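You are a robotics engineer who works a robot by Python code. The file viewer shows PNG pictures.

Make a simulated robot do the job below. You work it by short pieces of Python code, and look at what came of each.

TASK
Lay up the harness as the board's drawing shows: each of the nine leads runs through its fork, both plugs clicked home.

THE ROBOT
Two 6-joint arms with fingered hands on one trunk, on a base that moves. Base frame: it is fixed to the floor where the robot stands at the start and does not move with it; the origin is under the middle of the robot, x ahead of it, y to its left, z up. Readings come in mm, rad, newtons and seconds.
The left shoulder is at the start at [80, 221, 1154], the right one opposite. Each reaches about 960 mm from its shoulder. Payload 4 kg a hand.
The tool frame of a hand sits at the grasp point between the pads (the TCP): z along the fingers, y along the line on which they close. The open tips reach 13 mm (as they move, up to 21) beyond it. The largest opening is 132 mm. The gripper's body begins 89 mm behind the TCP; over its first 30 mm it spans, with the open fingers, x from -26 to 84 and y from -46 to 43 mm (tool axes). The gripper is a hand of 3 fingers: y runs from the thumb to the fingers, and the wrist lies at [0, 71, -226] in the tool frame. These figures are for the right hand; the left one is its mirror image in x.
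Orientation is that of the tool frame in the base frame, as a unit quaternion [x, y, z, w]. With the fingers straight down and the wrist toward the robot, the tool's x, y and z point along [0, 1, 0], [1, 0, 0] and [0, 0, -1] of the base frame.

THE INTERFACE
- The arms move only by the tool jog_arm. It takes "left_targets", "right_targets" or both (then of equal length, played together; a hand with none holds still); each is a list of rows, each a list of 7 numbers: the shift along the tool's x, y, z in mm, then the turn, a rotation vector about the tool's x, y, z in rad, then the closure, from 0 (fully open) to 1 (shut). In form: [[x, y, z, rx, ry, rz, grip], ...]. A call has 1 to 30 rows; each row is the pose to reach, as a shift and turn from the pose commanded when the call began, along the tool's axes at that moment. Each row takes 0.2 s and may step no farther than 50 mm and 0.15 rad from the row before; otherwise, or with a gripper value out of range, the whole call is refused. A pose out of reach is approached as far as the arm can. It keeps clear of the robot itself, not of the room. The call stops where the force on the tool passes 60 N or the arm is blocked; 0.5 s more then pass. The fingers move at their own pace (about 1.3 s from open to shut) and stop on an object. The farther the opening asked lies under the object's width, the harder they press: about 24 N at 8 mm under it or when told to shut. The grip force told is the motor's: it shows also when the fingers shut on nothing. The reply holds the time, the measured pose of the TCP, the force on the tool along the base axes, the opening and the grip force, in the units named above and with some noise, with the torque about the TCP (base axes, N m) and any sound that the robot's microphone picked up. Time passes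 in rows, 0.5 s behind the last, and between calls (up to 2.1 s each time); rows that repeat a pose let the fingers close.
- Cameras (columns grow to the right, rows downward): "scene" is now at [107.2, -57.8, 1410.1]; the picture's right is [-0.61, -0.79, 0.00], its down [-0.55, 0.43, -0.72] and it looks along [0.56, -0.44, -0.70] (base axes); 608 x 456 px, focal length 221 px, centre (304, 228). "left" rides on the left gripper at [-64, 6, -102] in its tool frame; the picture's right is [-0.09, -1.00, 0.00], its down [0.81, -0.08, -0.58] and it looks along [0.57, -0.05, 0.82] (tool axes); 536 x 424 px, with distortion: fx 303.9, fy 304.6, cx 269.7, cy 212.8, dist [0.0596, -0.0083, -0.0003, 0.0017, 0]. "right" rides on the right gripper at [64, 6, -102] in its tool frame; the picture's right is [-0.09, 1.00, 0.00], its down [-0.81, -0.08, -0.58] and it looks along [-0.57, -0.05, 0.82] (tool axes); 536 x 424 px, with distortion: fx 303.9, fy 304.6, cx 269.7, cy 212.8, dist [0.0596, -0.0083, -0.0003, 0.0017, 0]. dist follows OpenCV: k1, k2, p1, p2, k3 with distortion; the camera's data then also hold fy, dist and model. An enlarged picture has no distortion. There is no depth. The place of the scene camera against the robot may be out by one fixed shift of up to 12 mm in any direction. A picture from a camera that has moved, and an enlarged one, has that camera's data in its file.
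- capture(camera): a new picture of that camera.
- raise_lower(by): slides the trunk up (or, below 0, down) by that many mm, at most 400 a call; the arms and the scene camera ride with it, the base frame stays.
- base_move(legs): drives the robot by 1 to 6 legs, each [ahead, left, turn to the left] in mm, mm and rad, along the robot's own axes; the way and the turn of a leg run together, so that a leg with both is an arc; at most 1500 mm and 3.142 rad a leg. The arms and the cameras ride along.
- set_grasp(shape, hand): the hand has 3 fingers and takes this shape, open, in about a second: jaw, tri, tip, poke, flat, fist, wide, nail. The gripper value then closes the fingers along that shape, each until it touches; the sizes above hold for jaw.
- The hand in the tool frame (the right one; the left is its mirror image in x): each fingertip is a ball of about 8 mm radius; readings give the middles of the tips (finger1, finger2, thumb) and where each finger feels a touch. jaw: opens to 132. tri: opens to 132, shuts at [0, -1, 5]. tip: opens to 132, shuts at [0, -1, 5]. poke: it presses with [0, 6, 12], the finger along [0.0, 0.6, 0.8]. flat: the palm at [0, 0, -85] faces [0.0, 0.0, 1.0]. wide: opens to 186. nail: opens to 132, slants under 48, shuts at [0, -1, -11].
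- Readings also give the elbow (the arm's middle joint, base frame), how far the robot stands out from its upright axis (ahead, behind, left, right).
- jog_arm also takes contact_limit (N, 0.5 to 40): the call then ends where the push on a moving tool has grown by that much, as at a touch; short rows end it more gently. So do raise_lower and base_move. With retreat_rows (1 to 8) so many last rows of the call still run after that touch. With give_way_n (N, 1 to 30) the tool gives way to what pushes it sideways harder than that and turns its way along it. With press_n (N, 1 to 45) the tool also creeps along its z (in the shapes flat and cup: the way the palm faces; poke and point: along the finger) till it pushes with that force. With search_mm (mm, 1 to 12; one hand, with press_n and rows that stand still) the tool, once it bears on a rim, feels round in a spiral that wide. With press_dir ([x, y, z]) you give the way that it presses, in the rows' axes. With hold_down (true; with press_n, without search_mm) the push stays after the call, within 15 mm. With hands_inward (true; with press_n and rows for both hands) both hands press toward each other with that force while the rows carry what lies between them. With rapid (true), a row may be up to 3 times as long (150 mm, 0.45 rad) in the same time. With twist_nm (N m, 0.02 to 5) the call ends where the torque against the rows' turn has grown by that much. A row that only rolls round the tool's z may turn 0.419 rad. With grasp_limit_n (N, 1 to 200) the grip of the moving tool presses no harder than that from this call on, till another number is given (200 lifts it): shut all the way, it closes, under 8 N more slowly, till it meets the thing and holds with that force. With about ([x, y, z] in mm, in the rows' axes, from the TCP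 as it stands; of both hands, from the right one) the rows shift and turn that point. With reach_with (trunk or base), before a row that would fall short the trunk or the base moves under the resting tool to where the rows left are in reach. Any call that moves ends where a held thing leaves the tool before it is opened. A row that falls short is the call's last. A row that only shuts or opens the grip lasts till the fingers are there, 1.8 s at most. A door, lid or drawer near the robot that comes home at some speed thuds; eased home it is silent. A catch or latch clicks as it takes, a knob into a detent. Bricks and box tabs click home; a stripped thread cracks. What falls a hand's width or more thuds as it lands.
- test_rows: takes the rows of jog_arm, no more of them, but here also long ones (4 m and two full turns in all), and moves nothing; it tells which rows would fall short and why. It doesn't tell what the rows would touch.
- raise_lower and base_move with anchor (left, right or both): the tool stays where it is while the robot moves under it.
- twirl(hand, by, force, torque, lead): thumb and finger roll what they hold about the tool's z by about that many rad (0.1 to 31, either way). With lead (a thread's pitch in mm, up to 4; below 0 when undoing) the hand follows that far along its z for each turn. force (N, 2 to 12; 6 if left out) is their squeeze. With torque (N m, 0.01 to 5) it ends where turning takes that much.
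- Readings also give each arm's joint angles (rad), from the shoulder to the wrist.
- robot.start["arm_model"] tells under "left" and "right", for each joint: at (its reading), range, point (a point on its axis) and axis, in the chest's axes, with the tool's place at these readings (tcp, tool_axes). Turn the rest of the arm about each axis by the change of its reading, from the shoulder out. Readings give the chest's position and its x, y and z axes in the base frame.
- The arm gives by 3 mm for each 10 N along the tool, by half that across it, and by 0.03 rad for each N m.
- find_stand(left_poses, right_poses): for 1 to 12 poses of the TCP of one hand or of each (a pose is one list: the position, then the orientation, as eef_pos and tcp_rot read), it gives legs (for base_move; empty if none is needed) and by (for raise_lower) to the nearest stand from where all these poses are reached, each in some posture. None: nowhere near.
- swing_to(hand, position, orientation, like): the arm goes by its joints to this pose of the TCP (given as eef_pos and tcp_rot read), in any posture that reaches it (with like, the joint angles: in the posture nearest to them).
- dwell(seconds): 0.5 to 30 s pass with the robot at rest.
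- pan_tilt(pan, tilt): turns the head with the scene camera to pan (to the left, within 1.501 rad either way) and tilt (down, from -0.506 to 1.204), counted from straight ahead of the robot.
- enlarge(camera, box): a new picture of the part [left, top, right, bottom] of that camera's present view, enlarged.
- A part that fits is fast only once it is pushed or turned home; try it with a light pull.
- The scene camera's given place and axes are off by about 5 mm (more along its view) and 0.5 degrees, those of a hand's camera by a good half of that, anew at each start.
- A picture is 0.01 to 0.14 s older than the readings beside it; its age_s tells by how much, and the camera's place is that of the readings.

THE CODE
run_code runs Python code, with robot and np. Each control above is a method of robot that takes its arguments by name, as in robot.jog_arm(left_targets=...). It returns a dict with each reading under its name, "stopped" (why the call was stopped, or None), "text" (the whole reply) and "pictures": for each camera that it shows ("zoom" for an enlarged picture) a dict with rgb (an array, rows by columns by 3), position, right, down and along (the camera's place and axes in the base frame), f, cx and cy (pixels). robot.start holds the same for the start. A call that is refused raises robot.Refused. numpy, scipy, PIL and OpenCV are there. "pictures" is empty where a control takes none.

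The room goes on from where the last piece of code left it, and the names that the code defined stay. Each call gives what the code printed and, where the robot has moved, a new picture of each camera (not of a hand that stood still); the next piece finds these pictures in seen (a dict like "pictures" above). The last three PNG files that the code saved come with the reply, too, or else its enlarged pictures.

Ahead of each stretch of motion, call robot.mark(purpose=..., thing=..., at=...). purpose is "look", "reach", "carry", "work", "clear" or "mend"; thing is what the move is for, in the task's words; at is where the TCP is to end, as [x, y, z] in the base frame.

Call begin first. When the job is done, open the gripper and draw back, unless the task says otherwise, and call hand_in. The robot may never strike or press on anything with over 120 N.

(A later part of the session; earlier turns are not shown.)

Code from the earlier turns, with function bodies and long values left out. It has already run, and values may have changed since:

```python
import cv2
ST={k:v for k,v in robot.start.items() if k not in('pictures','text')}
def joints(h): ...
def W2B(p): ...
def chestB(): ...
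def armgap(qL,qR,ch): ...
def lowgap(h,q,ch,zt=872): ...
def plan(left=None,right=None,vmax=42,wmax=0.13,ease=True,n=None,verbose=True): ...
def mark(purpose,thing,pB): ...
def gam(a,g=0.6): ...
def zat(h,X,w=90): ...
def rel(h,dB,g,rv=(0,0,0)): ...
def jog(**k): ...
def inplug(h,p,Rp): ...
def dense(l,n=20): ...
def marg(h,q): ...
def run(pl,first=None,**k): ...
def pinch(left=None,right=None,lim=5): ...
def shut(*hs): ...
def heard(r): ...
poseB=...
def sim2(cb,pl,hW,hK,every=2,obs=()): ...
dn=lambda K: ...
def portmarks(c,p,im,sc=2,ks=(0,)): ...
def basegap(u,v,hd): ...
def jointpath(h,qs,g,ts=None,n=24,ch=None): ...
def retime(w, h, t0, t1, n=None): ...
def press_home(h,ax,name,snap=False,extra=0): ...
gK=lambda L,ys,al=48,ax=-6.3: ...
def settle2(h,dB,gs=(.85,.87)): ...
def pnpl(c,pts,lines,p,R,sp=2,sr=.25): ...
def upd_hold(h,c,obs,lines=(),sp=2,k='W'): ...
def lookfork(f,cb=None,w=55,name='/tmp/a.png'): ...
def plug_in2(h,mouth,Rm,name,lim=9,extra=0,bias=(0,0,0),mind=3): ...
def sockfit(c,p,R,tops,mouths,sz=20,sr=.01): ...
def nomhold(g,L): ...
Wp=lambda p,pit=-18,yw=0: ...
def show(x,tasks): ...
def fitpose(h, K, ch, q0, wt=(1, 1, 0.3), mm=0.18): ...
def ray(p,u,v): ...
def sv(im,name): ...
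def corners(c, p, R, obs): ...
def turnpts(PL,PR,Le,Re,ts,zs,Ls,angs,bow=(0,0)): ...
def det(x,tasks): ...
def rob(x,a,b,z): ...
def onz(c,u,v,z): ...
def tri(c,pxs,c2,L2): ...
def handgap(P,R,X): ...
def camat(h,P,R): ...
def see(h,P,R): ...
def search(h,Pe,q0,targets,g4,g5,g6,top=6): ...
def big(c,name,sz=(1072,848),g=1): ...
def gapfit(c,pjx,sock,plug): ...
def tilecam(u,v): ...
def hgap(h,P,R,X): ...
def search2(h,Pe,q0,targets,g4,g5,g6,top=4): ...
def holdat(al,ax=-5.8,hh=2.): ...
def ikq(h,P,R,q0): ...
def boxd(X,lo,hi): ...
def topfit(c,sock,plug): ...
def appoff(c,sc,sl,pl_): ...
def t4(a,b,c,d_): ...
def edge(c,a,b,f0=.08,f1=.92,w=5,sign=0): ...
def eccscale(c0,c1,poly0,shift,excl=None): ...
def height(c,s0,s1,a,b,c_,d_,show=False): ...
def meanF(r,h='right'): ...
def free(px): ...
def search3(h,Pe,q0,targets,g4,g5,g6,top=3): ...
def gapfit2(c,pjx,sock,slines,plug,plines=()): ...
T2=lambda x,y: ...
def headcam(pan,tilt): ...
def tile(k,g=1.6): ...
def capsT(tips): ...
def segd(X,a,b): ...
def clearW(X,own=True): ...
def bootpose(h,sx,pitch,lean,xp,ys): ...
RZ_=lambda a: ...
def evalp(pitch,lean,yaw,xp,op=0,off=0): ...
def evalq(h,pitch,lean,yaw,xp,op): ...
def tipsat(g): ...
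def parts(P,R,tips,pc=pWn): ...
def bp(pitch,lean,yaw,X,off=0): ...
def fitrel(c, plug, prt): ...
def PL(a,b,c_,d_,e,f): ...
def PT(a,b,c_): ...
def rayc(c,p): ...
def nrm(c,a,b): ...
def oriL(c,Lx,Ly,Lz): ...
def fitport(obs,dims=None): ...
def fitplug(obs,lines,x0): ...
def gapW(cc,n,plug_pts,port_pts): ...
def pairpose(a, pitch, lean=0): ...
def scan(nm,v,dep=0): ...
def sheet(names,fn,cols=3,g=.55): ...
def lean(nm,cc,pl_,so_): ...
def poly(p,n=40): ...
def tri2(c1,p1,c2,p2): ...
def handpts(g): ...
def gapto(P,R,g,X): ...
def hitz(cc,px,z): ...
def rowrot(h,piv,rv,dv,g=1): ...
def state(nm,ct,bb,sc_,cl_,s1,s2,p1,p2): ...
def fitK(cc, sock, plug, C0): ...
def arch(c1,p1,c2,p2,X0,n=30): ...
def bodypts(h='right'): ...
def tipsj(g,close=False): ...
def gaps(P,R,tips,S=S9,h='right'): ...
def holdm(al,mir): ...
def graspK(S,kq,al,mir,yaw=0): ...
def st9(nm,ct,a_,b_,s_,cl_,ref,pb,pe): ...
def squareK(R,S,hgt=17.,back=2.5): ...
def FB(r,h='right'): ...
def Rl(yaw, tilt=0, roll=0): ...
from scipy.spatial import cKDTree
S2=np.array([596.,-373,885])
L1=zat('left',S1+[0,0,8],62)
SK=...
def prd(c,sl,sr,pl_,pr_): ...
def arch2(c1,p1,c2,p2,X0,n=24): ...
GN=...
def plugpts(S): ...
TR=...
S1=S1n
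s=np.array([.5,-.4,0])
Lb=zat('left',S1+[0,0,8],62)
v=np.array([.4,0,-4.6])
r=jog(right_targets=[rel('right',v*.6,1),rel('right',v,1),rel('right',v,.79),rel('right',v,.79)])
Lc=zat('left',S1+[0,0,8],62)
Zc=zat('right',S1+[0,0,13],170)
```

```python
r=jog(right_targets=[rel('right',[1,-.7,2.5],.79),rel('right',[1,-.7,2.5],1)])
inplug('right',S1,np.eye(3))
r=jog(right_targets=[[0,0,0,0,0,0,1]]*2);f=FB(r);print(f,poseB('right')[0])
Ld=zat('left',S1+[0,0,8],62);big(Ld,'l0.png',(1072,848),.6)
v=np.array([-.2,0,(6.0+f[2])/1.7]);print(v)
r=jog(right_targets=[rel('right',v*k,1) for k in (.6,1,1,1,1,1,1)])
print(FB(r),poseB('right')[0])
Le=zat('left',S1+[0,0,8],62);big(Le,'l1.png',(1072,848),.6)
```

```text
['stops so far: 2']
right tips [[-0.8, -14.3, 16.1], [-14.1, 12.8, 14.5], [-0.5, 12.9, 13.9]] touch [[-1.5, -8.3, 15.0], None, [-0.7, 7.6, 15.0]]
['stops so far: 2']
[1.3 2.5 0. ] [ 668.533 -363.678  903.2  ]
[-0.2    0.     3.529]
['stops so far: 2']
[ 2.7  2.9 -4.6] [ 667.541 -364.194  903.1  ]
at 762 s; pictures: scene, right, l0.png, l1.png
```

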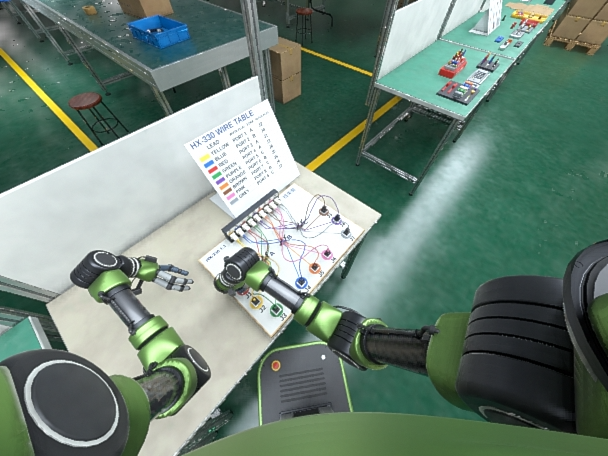

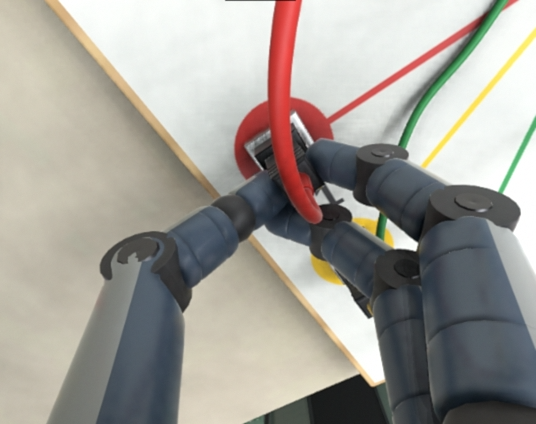

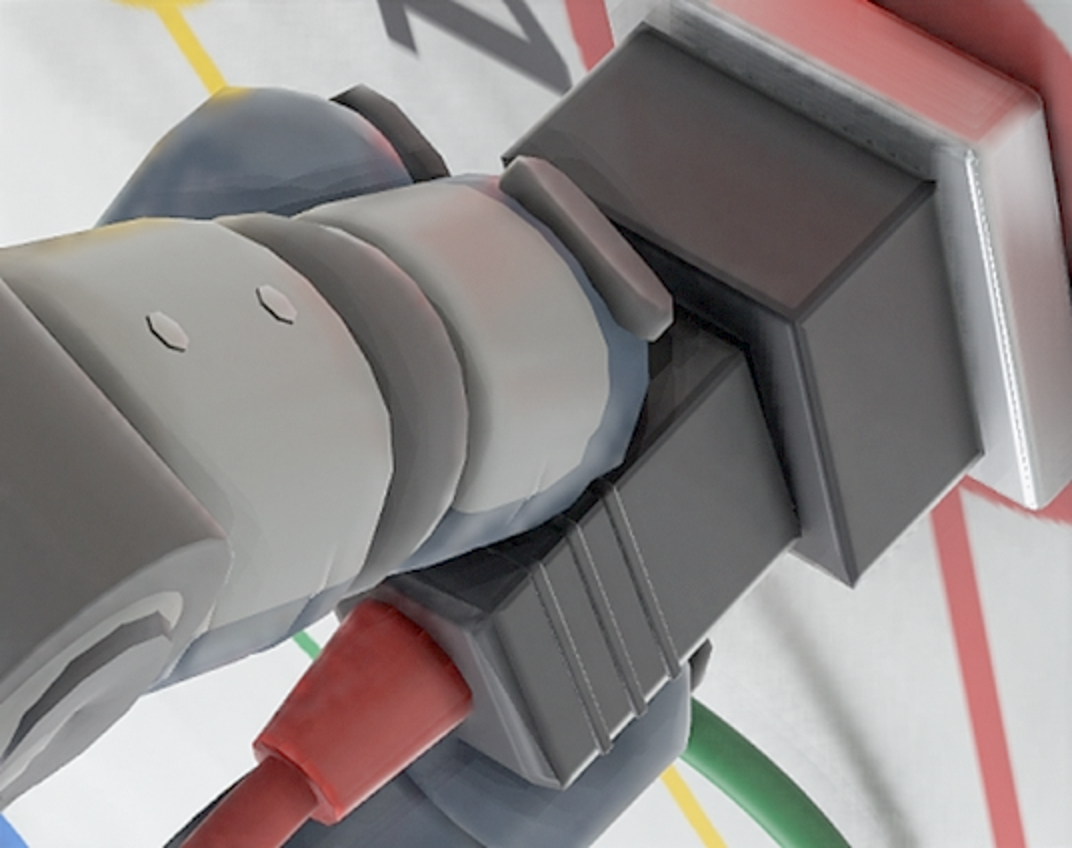

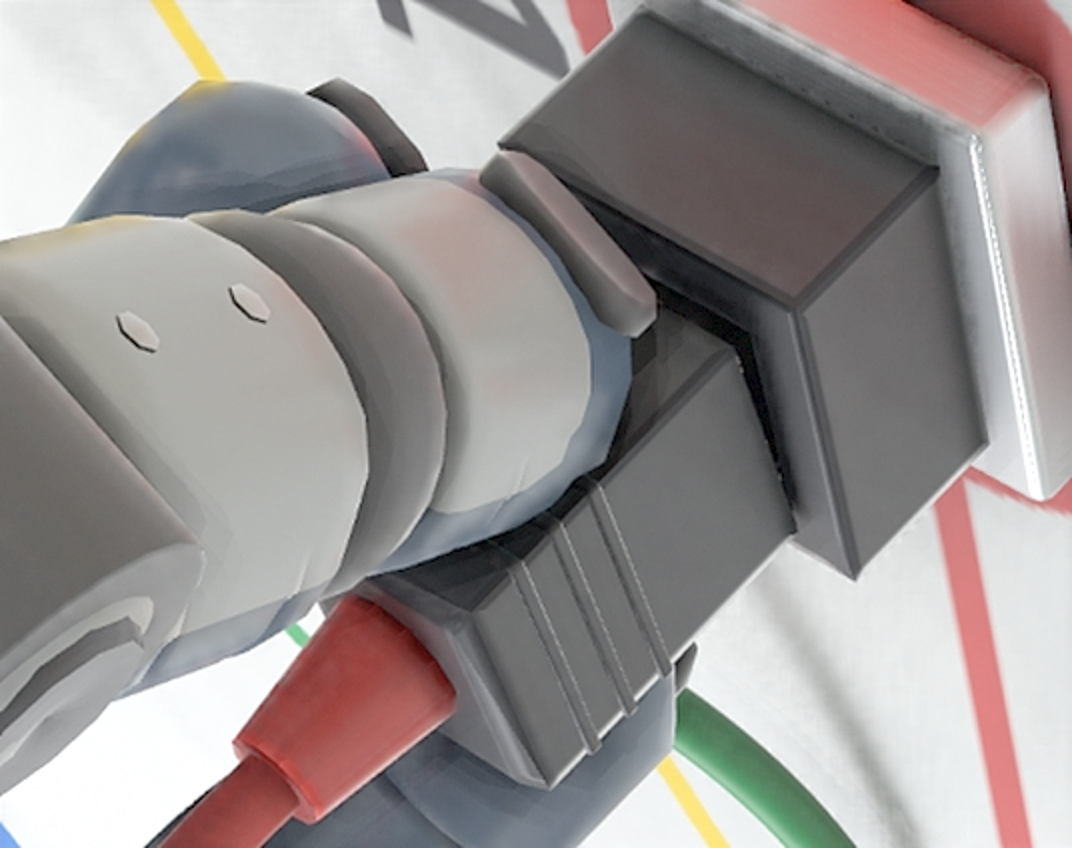

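```python
mark('work',"red lead's black plug in J1",poseB('right')[0]+[1,1,-3])
v=np.array([1.8,1.6,-11.])
r=jog(right_targets=[rel('right',v*[1,1,k],1) for k in (.2,.45,.7,.9,1,1,1)],contact_limit=25)
print(r['stopped'],FB(r),poseB('right')[0],heard(r))
Lf=zat('left',S1+[0,0,8],62);big(Lf,'l0.png',(1072,848),.6)
```

```text
['stops so far: 2']
None [-2.4 -0.6  9.7] [ 668.972 -362.391  900.6  ] []
at 763 s; pictures: scene, l0.png
```

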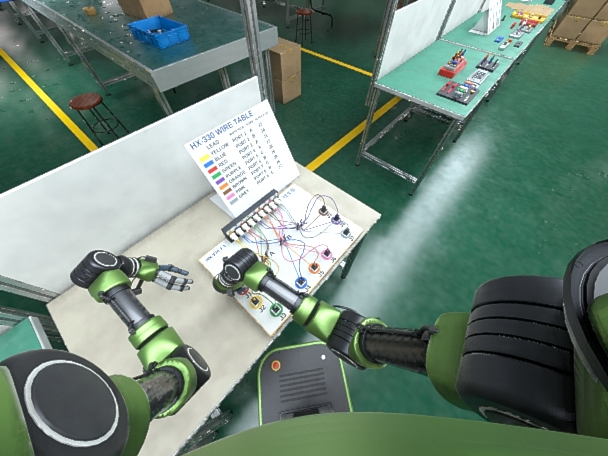

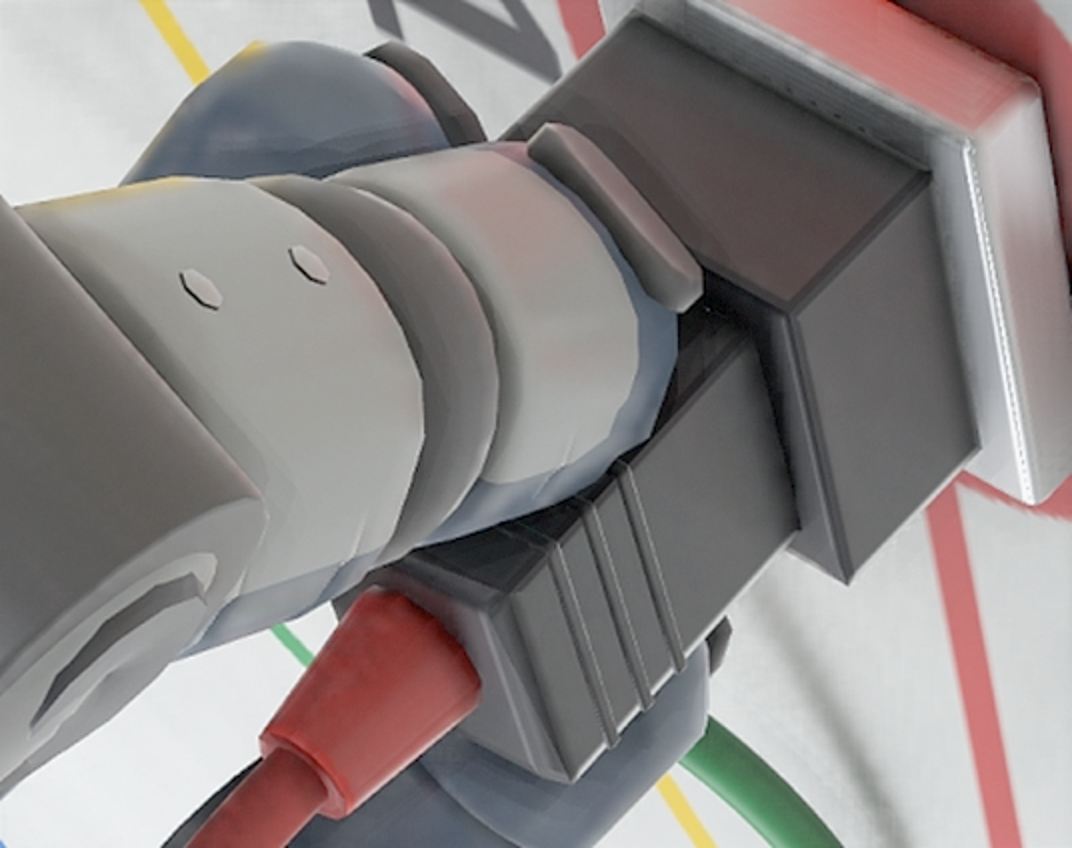

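```python
mark('work',"red lead's black plug in J1, light pull",poseB('right')[0]+[0,0,2])
v=np.array([-.6,-.2,9.6])
r=jog(right_targets=[rel('right',v*k,1) for k in (.35,.65,.85,1,1,1,1,1,1)])
print(FB(r),poseB('right')[0],heard(r),W2B(ST['right_contact_force']))
Lg=zat('left',S1+[0,0,8],62);big(Lg,'l1.png',(1072,848),.6)
```

```text
['stops so far: 2']
[ 0.4  0.6 -5. ] [ 668.467 -363.803  903.6  ] [] [ 0.396  0.751 -5.   ]
at 765 s; pictures: scene, l1.png
```

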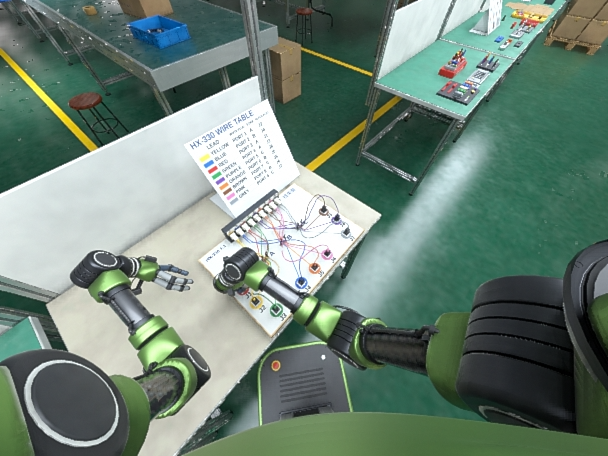

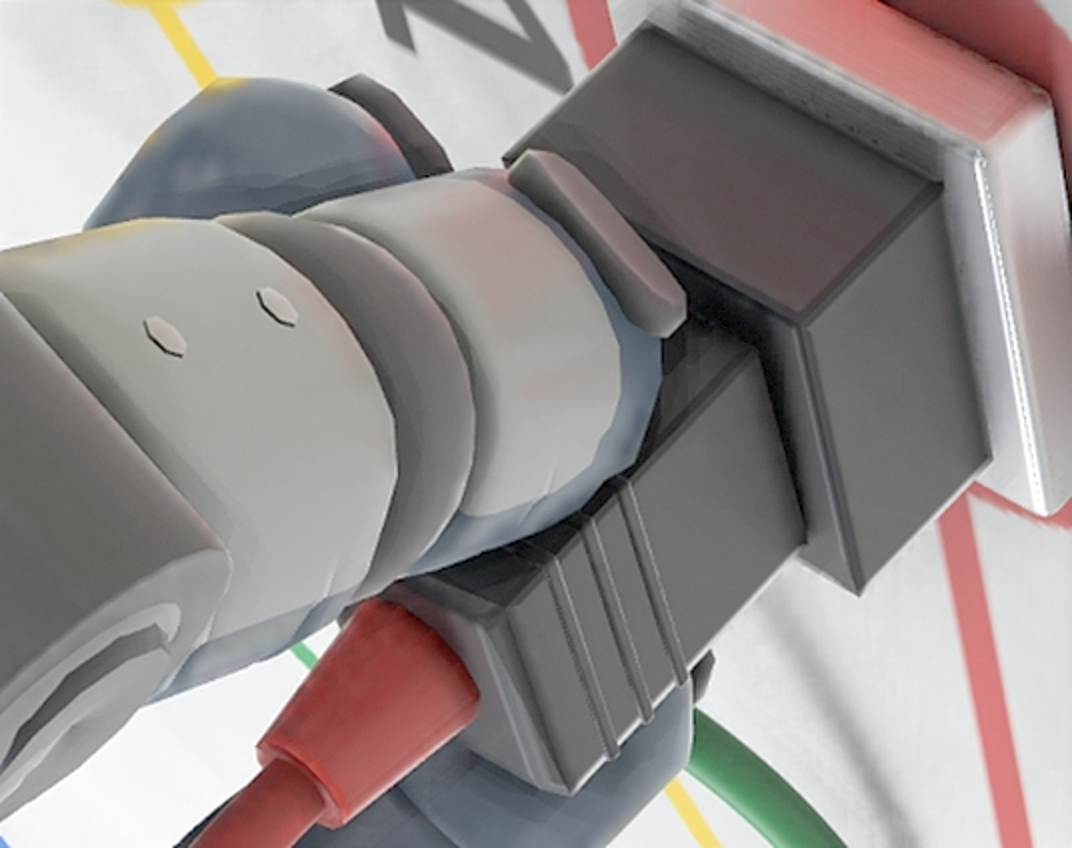

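```python
v=np.array([0,.2,1.3])
r=jog(right_targets=[rel('right',v*k,1) for k in (.6,1,1,1,1,1,1,1)])
print(FB(r),poseB('right')[0],heard(r),W2B(ST['right_contact_force']))
Lh=zat('left',S1+[0,0,8],62);big(Lh,'l1.png',(1072,848),.6)
```

```text
['stops so far: 2']
[-0.3  0.8 -7.2] [ 670.253 -363.146  903.4  ] [] [-0.148  0.478 -7.3  ]
at 767 s; pictures: scene, l1.png
```

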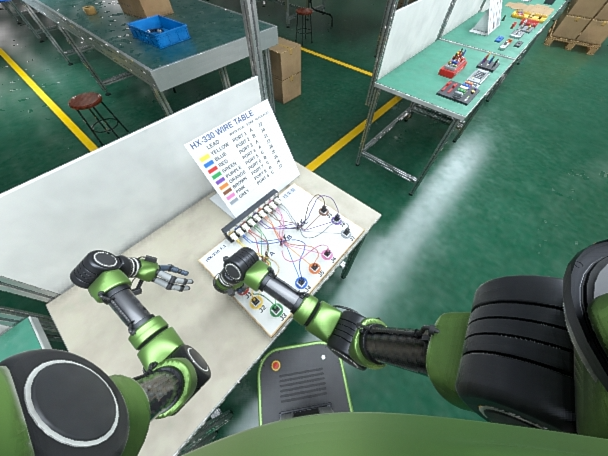

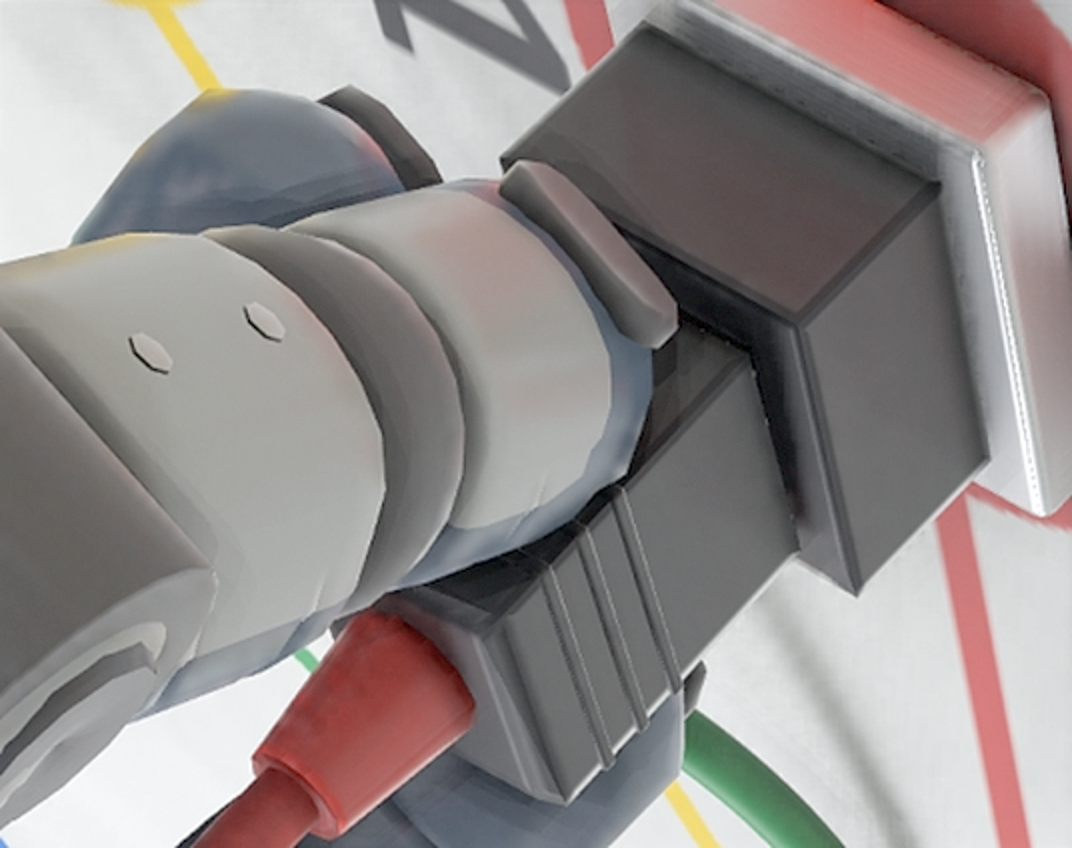

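```python
def g2(c): return cv2.resize(cv2.cvtColor(gam(c['rgb'],.6),cv2.COLOR_RGB2GRAY),(1072,848),interpolation=cv2.INTER_CUBIC).astype(np.float32)
G0=g2(Lb)   # fresh seat, first pull
TS=(slice(470,620),slice(825,1010));TP=(slice(640,800),slice(520,625))
def shift(G,T):
    t=G0[T];m=cv2.matchTemplate(cv2.copyMakeBorder(G,0,200,0,60,cv2.BORDER_REPLICATE),t,cv2.TM_CCOEFF_NORMED);y,x=np.unravel_index(m.argmax(),m.shape);return np.array([x-T[1].start,y-T[0].start]),m.max()
def rise(c=None):
    c=c or zat('left',S1+[0,0,8],62);G=g2(c);(a,qa),(b,qb)=shift(G,TS),shift(G,TP);e=b-a
    return np.round([e@[-.75,.66]/17.5,e@[.66,.75]/19,min(qa,qb)],2)
for nm,c in(('init',L1),('fresh pull',Lb),('released',Lc),('repinch',Ld),('lever',Le),('push',Lf),('5N',Lg),('7N',Lh)): print(nm,rise(c))
def step(dz,lat=(0,0),n=4):
    v=np.array([*lat,dz],float);k=max(1,int(np.ceil(abs(dz)/3)))
    r=jog(right_targets=[rel('right',v*(i+1)/k,1) for i in range(k)]+[rel('right',v,1)]*n)
    f=FB(r);print('dz',dz,'F',f,'now',W2B(ST['right_contact_force']).round(1),'rise',rise(),heard(r));return r,f
mark('mend',"red lead's black plug in J1",poseB('right')[0]+[0,0,6])
for i in range(5):
    r,f=step(1.2)
    if heard(r): break
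big(zat('left',S1+[0,0,10],70),'l1.png',(1072,848),.6)
```

```text
init [-1.05 -1.25  0.68]
fresh pull [0. 0. 1.]
released [-0.01  0.07  0.96]
repinch [0.37 0.47 0.72]
lever [1.36 0.23 0.67]
push [-0.3   0.8   0.77]
5N [0.25 0.42 0.78]
7N [0.72 0.68 0.76]
['stops so far: 2']
dz 1.2 F [-0.5 -0.1 -7.7] now [-0.5  0.9 -7.3] rise [1.81 0.7  0.77] []
['stops so far: 2']
dz 1.2 F [-0.2  0.1 -8.2] now [-0.8 -1.3 -8.5] rise [2.5  0.71 0.76] []
['heard: pop', 'stops so far: 2']
dz 1.2 F [-0.4  0.3 -1. ] now [-0.7 -0.2  1.1] rise [-21.79   0.36   0.66] ['heard: pop']
at 770 s; pictures: scene, right, l1.png
```

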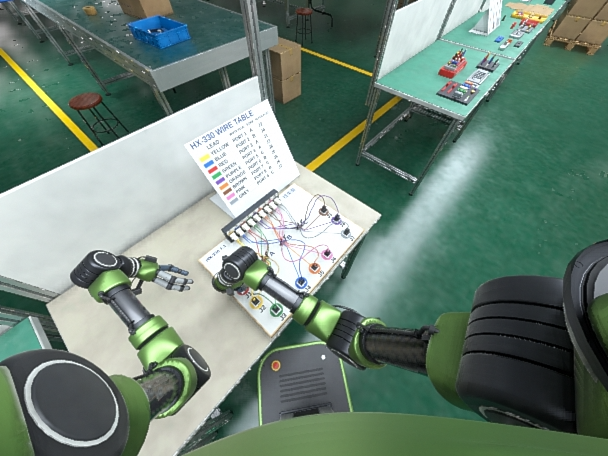

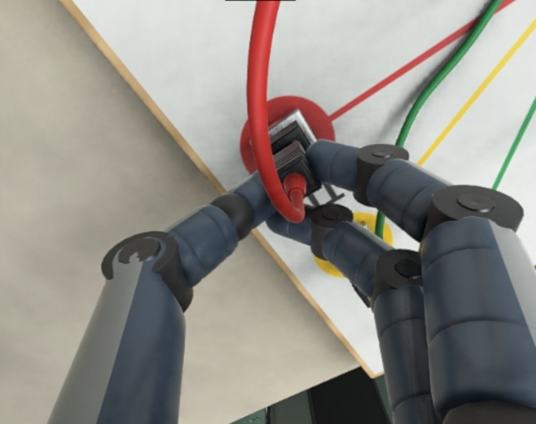

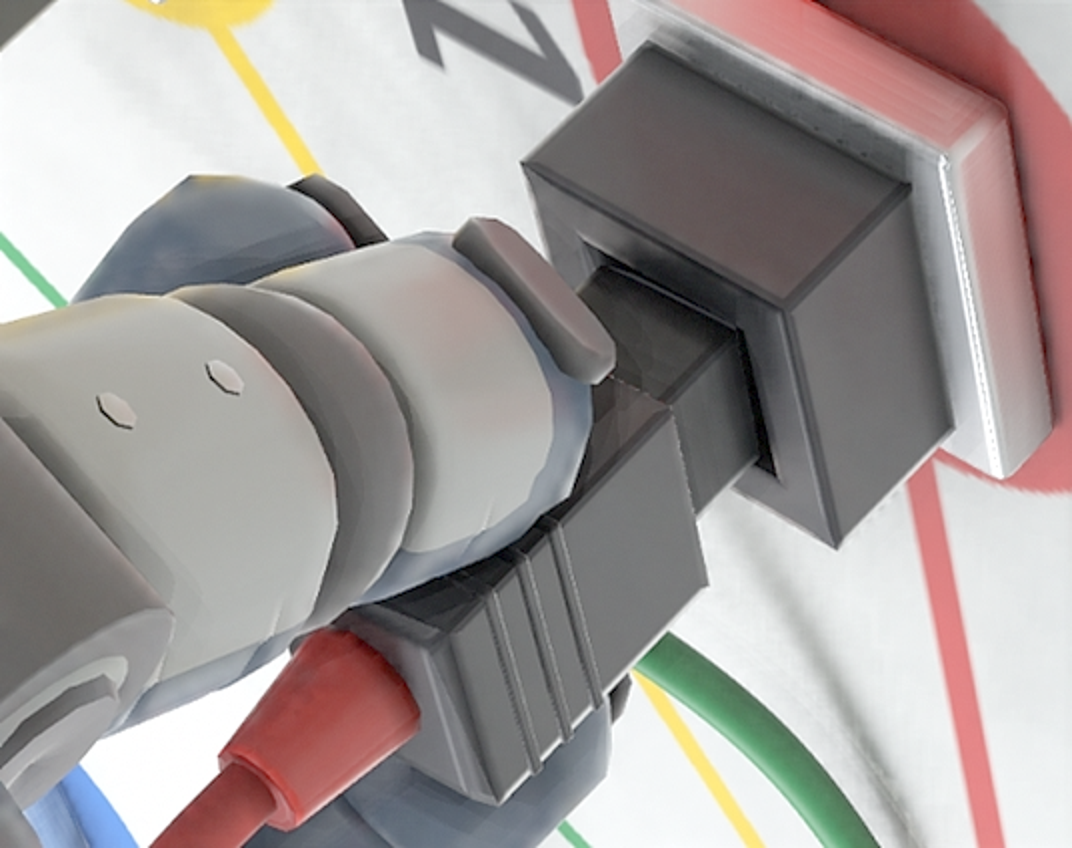

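```python
mark('work',"red lead's black plug in J1",poseB('right')[0]+[0,0,-8])
s=np.array([0,0,0])
r=jog(right_targets=[rel('right',s+np.array([0,0,-z]),1) for z in (2,4.5,7,9.5,12,14.5,16,16,16)],contact_limit=20)
print(r['stopped'],poseB('right')[0],heard(r),W2B(ST['right_contact_force']))
Li=zat('left',S1+[0,0,8],62);print(rise(Li));big(Li,'l1.png',(1072,848),.6)
```

```text
['heard: snap', 'stops so far: 2']
None [ 670.053 -362.161  899.3  ] ['heard: snap'] [-2.345 -0.202 14.8  ]
[-0.53  0.08  0.81]
at 772 s; pictures: scene, right, l1.png
```

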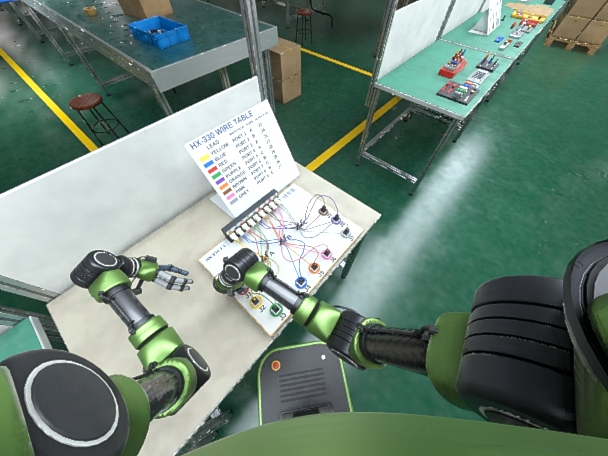

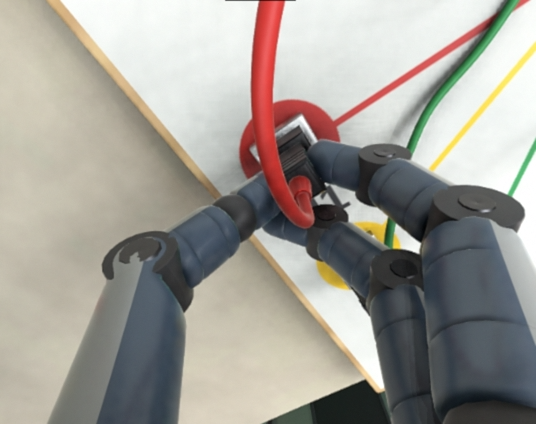

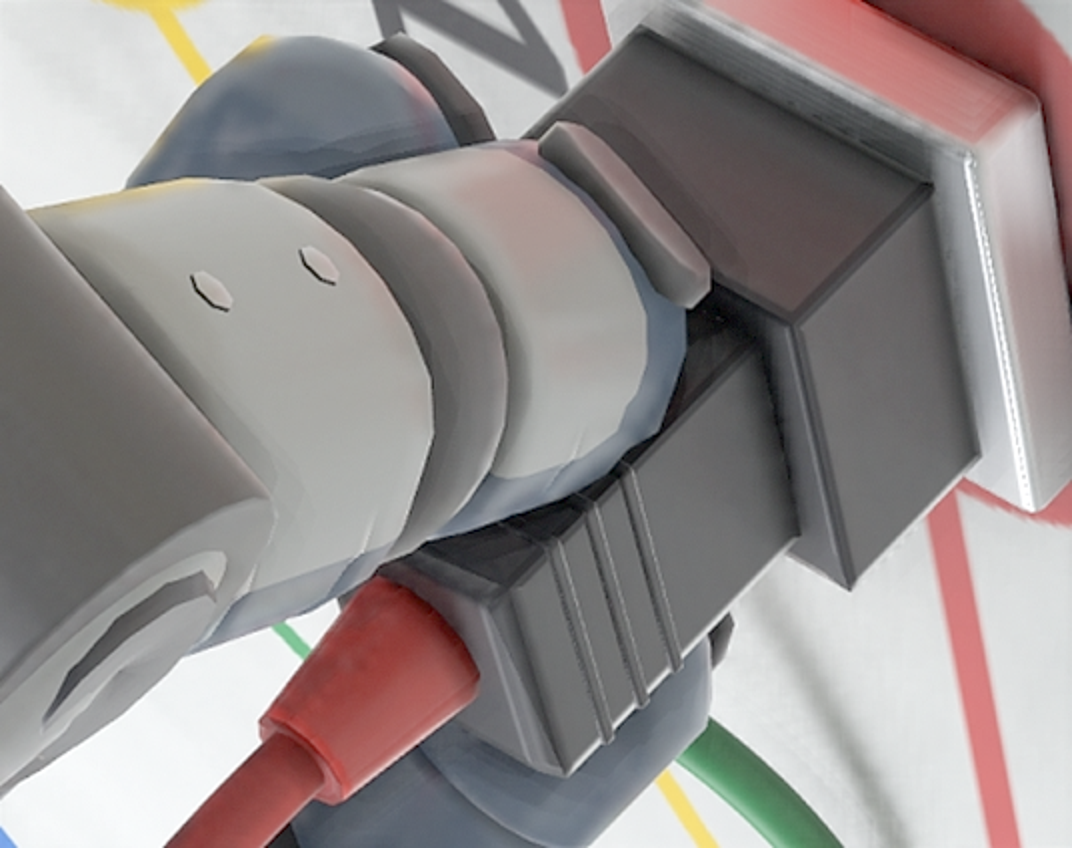

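```python
mark('work',"red lead's black plug in J1, light pull",poseB('right')[0]+[0,0,2])
r,f=step(10.6,(-.7,0),4)
big(zat('left',S1+[0,0,8],62),'l1.png',(1072,848),.6)
```

```text
['stops so far: 2']
dz 10.6 F [ 0.2  0.4 -5.5] now [ 0.4  0.8 -7. ] rise [ 0.1  -0.29  0.8 ] []
at 774 s; pictures: scene, l1.png
```

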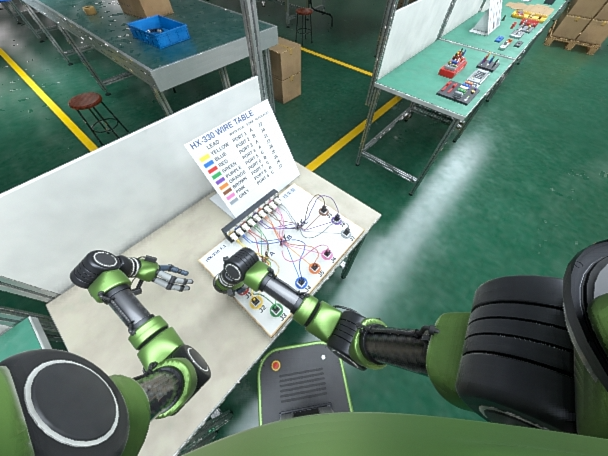

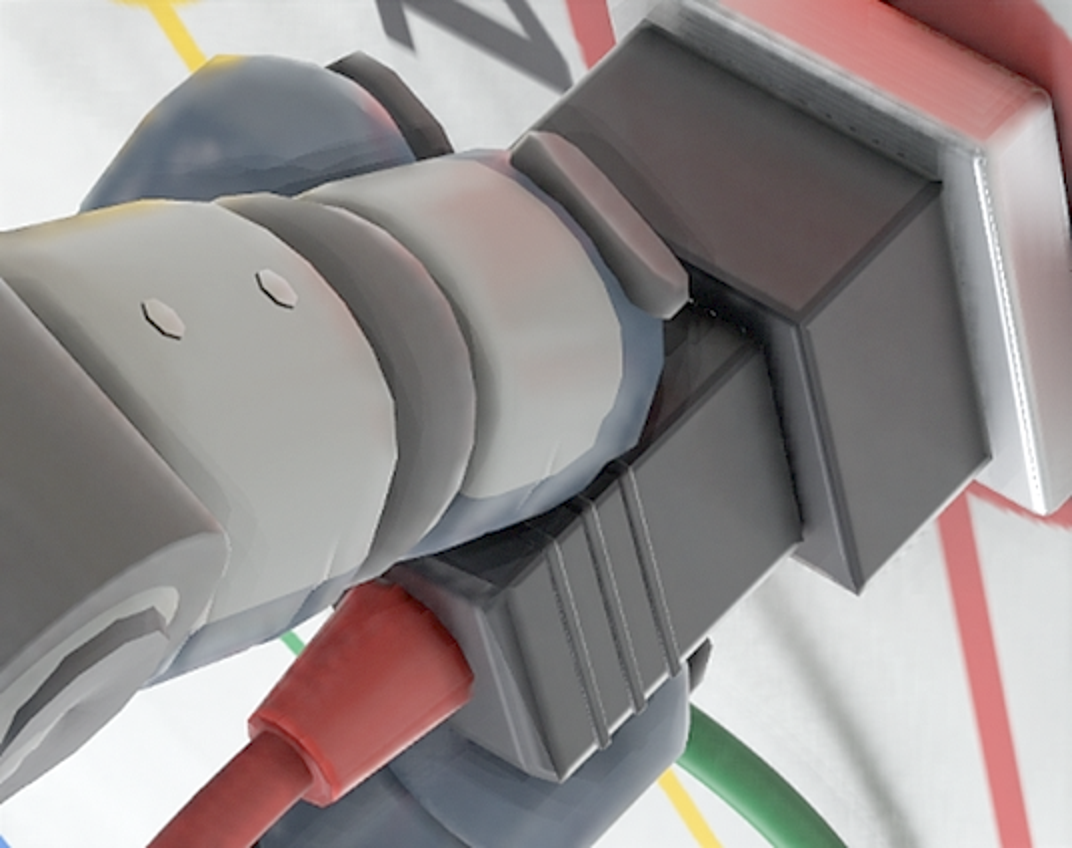

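```python
S3=np.array([520.5,-403.,885.]);ch=chestB()
TR={'red':TR['red'],'yellow':TR['yellow'],'green':cKDTree(np.r_[dense(list(GN),3),[S3+[0,0,z] for z in(24,28)]]),'plugs':cKDTree(np.r_[plugpts(S2),plugpts(SK[4])])}
P0,R0=poseB('right')
for al in(28,33,37):
    P3,R3,_=squareK(graspK(S3,0,al,0)[1],S3,16.3,1.8)
    q,e=ikq('right',P3,R3,joints('right'));qh,e=ikq('right',P3+[0,0,85],R3,q)
    print(al,{k:round(float(x),1) for k,x in gaps(P3,R3,tipsj(.78),S3).items()},round(armgap(joints('left'),q,ch)),round(marg('right',q),2),round(marg('right',qh),2),round(lowgap('right',q,ch)),q.round(2))
```

```text
28 {'red': 129.4, 'yellow': 53.5, 'green': 9.7, 'plugs': 48.2, 'board': 16.9, 'sock': 8.4} 157 0.53 0.31 96 [-0.85 -0.32  2.03  0.48 -1.13  2.05]
33 {'red': 127.2, 'yellow': 51.8, 'green': 9.6, 'plugs': 47.0, 'board': 18.8, 'sock': 8.6} 155 0.56 0.34 98 [-0.84 -0.26  2.01  0.47 -1.23  2.1 ]
37 {'red': 119.9, 'yellow': 50.3, 'green': 9.5, 'plugs': 45.6, 'board': 20.1, 'sock': 8.8} 153 0.58 0.37 99 [-0.83 -0.22  1.99  0.47 -1.31  2.13]
at 774 s; pictures: none, as the robot has not moved
```

```python
mark('work',"red lead's black plug in J1",poseB('right')[0]+[0,0,-1])
r=jog(right_targets=[rel('right',np.array([.5,0,-7.5])*k,1) for k in(.4,.8,1,1)]+[rel('right',[.3,0,-4.3],1),rel('right',[.3,0,-4.],.78)])
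print(poseB('right')[0],W2B(ST['right_contact_force']).round(1),rise())
P0,R0=poseB('right');P3,R3,_=squareK(graspK(S3,0,37,0)[1],S3,16.3,1.8)
pl=plan(right=[(P0+[-1,-1,20],R0,.78),(P0+[-9,2,55],R0,.78),(np.array([615.,-368,988]),R0,.78),(np.array([545.,-386,990]),R3,.78),(P3+[-1,0,50],R3,.78),(P3+[0,0,17],R3,.78)],vmax=32)
print([round(float(min(v for k,v in gaps(p_,R_,tipsj(g_),S3).items())),1) for p_,R_,g_ in zip(*pl['right'])]);print(pl['right'][0].round(0).tolist())
```

```text
['stops so far: 2']
[ 668.929 -362.928  901.6  ] [0.1 0.  0. ] [-0.04 -0.04  0.75]
right rows 10 ikerr 0.000 marg 0.42 dq 0.12 low 113 qend [-0.83 -0.21  2.03  0.47 -1.36  2.15]
armgap 105
[6.2, 11.9, 16.2, 25.4, 18.5, 24.1, 26.7, 17.3, 8.8, 7.6]
[[668.0, -364.0, 917.0], [663.0, -362.0, 948.0], [646.0, -363.0, 973.0], [618.0, -367.0, 988.0], [588.0, -374.0, 989.0], [558.0, -383.0, 990.0], [530.0, -390.0, 981.0], [515.0, -394.0, 955.0], [516.0, -394.0, 931.0], [516.0, -394.0, 920.0]]
at 777 s; pictures: scene, right, 1818_zoom.png
```

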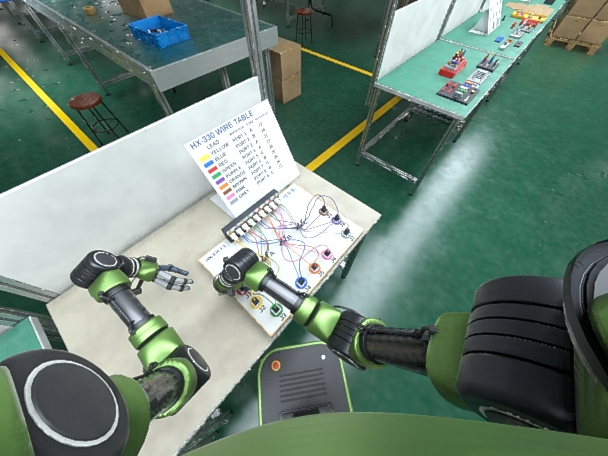

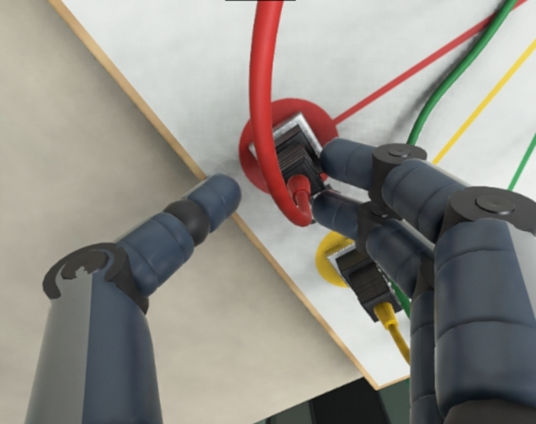

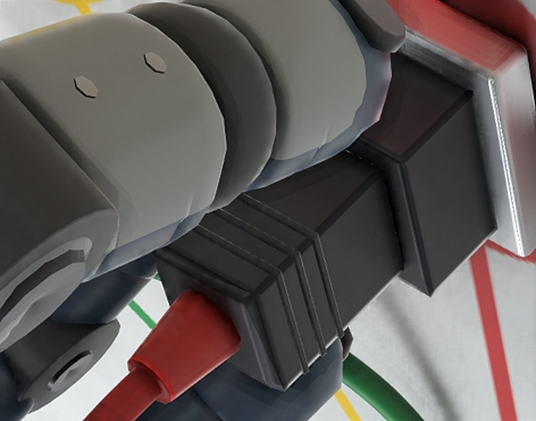

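```python
mark('reach',"green lead's black plug in J3",P3)
r=run(pl)
print(poseB('right')[0],P3)
Z3=zat('right',S3+[0,0,13],170);big(Z3,'r1.png',(1072,848),.6)
L1b=zat('left',S1+[0,0,8],62);big(L1b,'l1.png',(1072,848),.6)
L3b=zat('left',S3+[0,0,8],46);big(L3b,'l3.png',(1072,848),.6)
```

```text
['stops so far: 2']
[ 516.089 -395.029  919.6  ] [ 516.256 -394.313  902.978]
at 779 s; pictures: scene, right, r1.png, l1.png, l3.png
```

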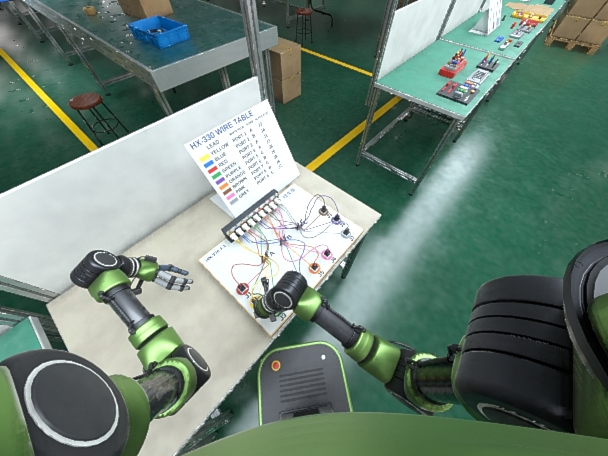

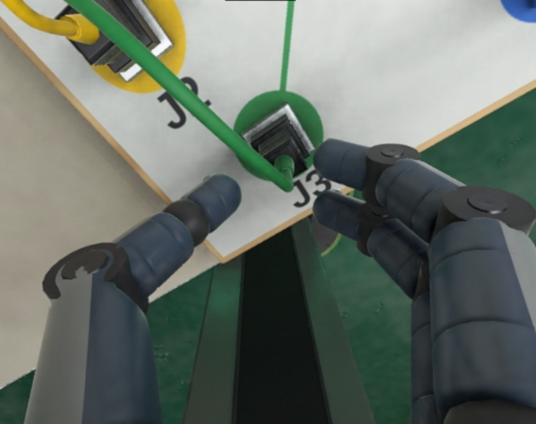

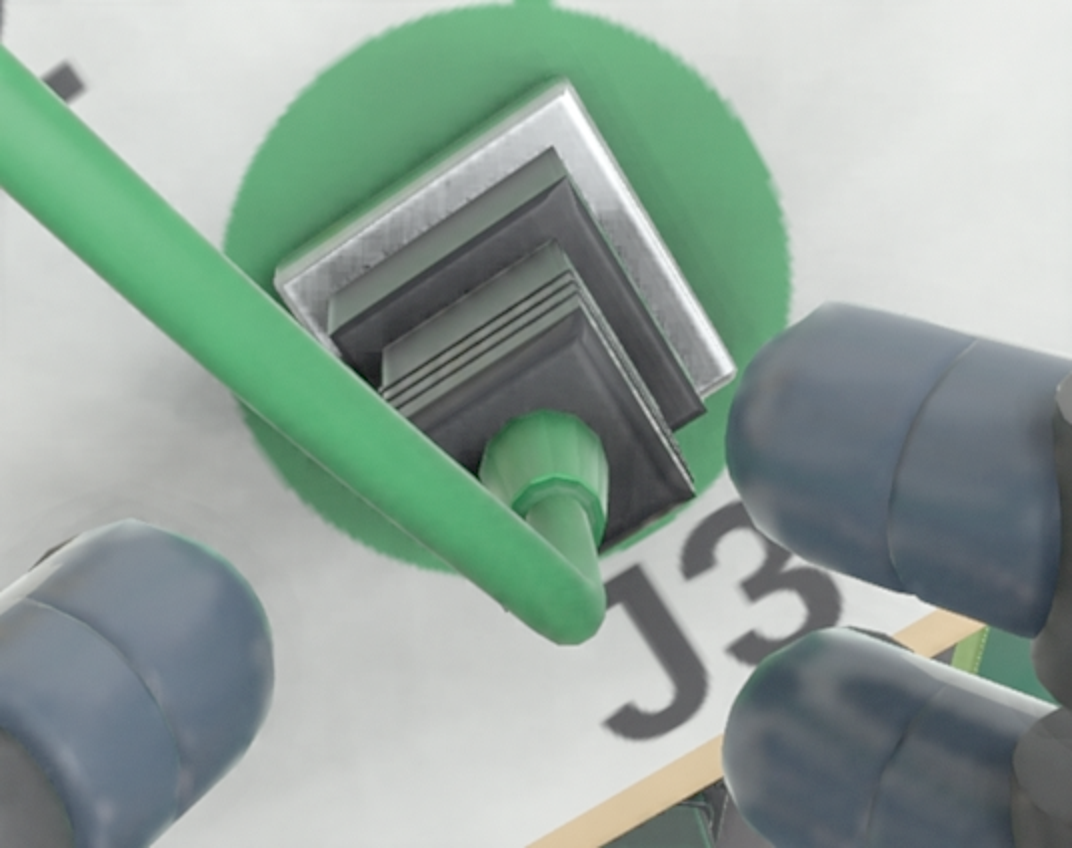

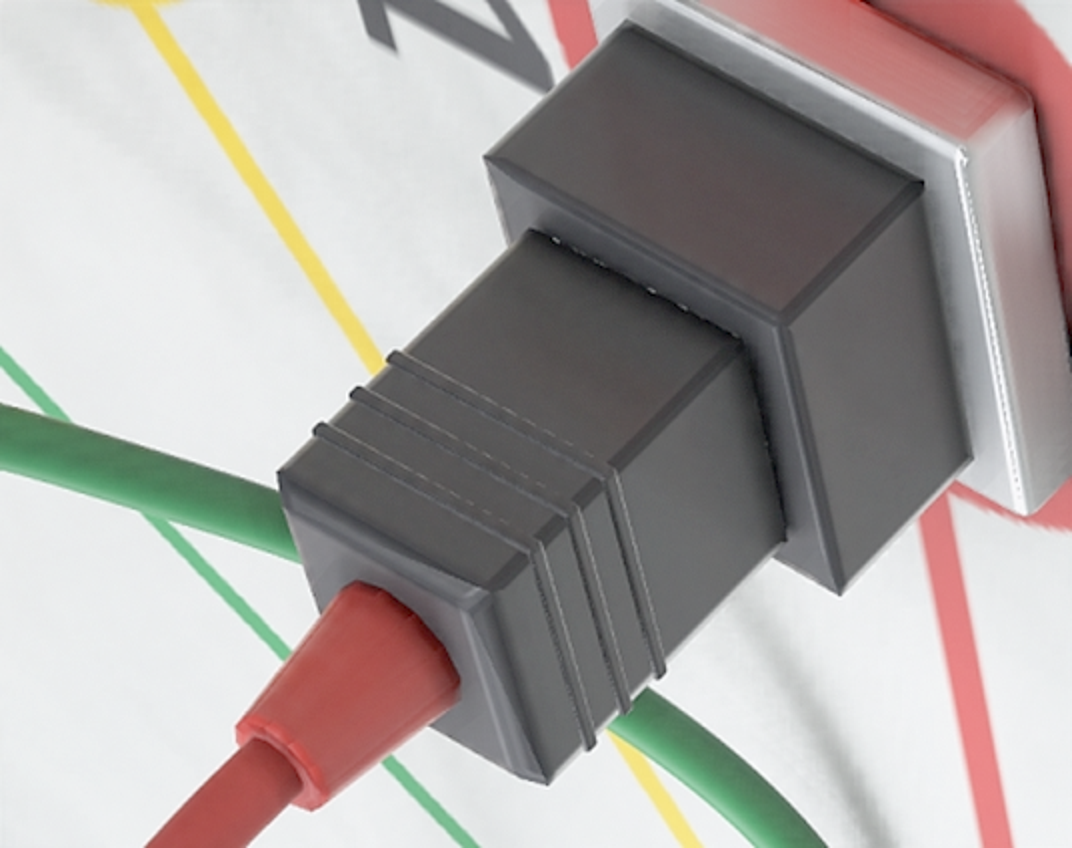

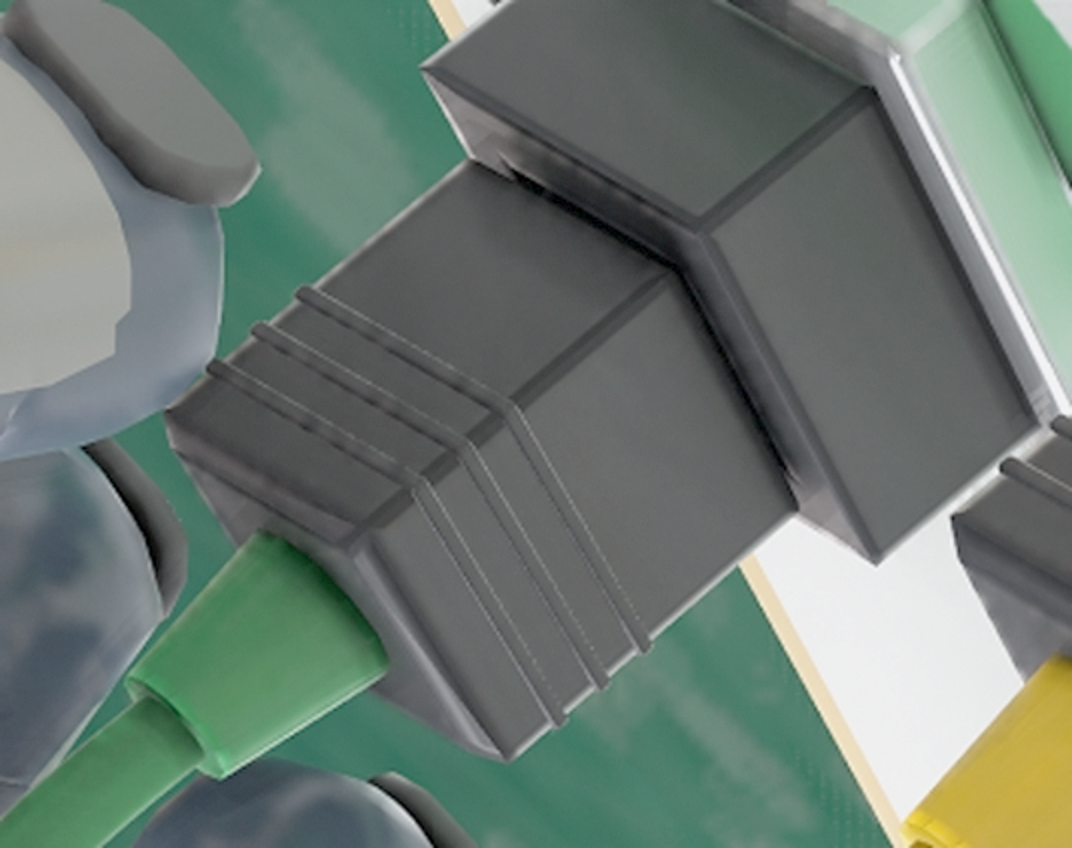

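```python
a,b,c_=hitz(Z3,(567,178),885),hitz(Z3,(705,410),885),hitz(Z3,(333,337),885)
S3n=(b+c_)/2;print(a,b,c_,S3n)
print('red now',prd(L1b,(485,158),(840,594),(531,231),(787,539)),prd(L1b,(485,158),(840,594),(278,474),(547,783)))
assert np.linalg.norm(S3n-S3)<2.5
S3=S3n
P3,R3,_=squareK(R3,S3+[0,.4,0],16.8,2.2)
r=pinch(right=(P3,R3))
if not r['stopped']:
    r=shut('right');inplug('right',S3,np.eye(3))
    f=W2B(ST['right_contact_force'])
    mark('work',"green lead's black plug in J3",poseB('right')[0]+[0,0,-2])
    v=np.array([np.clip(.4*f[0],-1,1),np.clip(.4*f[1],-1,1),-(13-f[2])/1.65]);print(v)
    r=jog(right_targets=[rel('right',v*[1,1,k],1) for k in (.3,.6,.85,1,1,1,1)],contact_limit=25)
    print(r['stopped'],FB(r),poseB('right')[0],heard(r))
L3c=zat('left',S3+[0,0,8],46);big(L3c,'l3.png',(1072,848),.6)
```

```text
[ 530.643 -413.019  885.   ] [ 509.808 -412.721  885.   ] [ 530.533 -392.241  885.   ] [ 520.171 -402.481  885.   ]
red now (array([ 0.5 ,  7.34, -0.05]), np.float64(10.45)) (array([20.76,  7.35, -0.06]), np.float64(10.45))
['stops so far: 2']
t 780.6 right [ 515.6 -393.4  903.2] F [-0.1  0.5  0. ] w 29.8 gf 0.0 tips [[11.9, 23.4, 5.4], [-12.4, 21.5, 5.7], [-0.3, -24.2, 4.0]] []
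['stops so far: 2']
t 782.8 right [ 515.8 -393.4  902.9] F [0.3 0.1 0.7] w 3.6 gf 13.5 tips [[11.9, 18.9, 5.4], [-11.8, 1.0, 4.0], [-0.3, -5.7, 3.3]] [('right_touch', [[9.4, 14.8, 4.3], None, [-0.4, -0.4, 3.7]])]
right tips [[-2.6, -13.7, 14.8], [-14.9, 13.3, 12.7], [-1.7, 13.9, 14.3]] touch [[-2.9, -8.8, 15.4], None, [-4.3, 9.2, 14.2]]
[ 0.115  0.035 -7.455]
['stops so far: 2']
None [-1.6 -0.2  9. ] [ 516.726 -393.366  899.5  ] []
at 784 s; pictures: scene, right, l3.png
```

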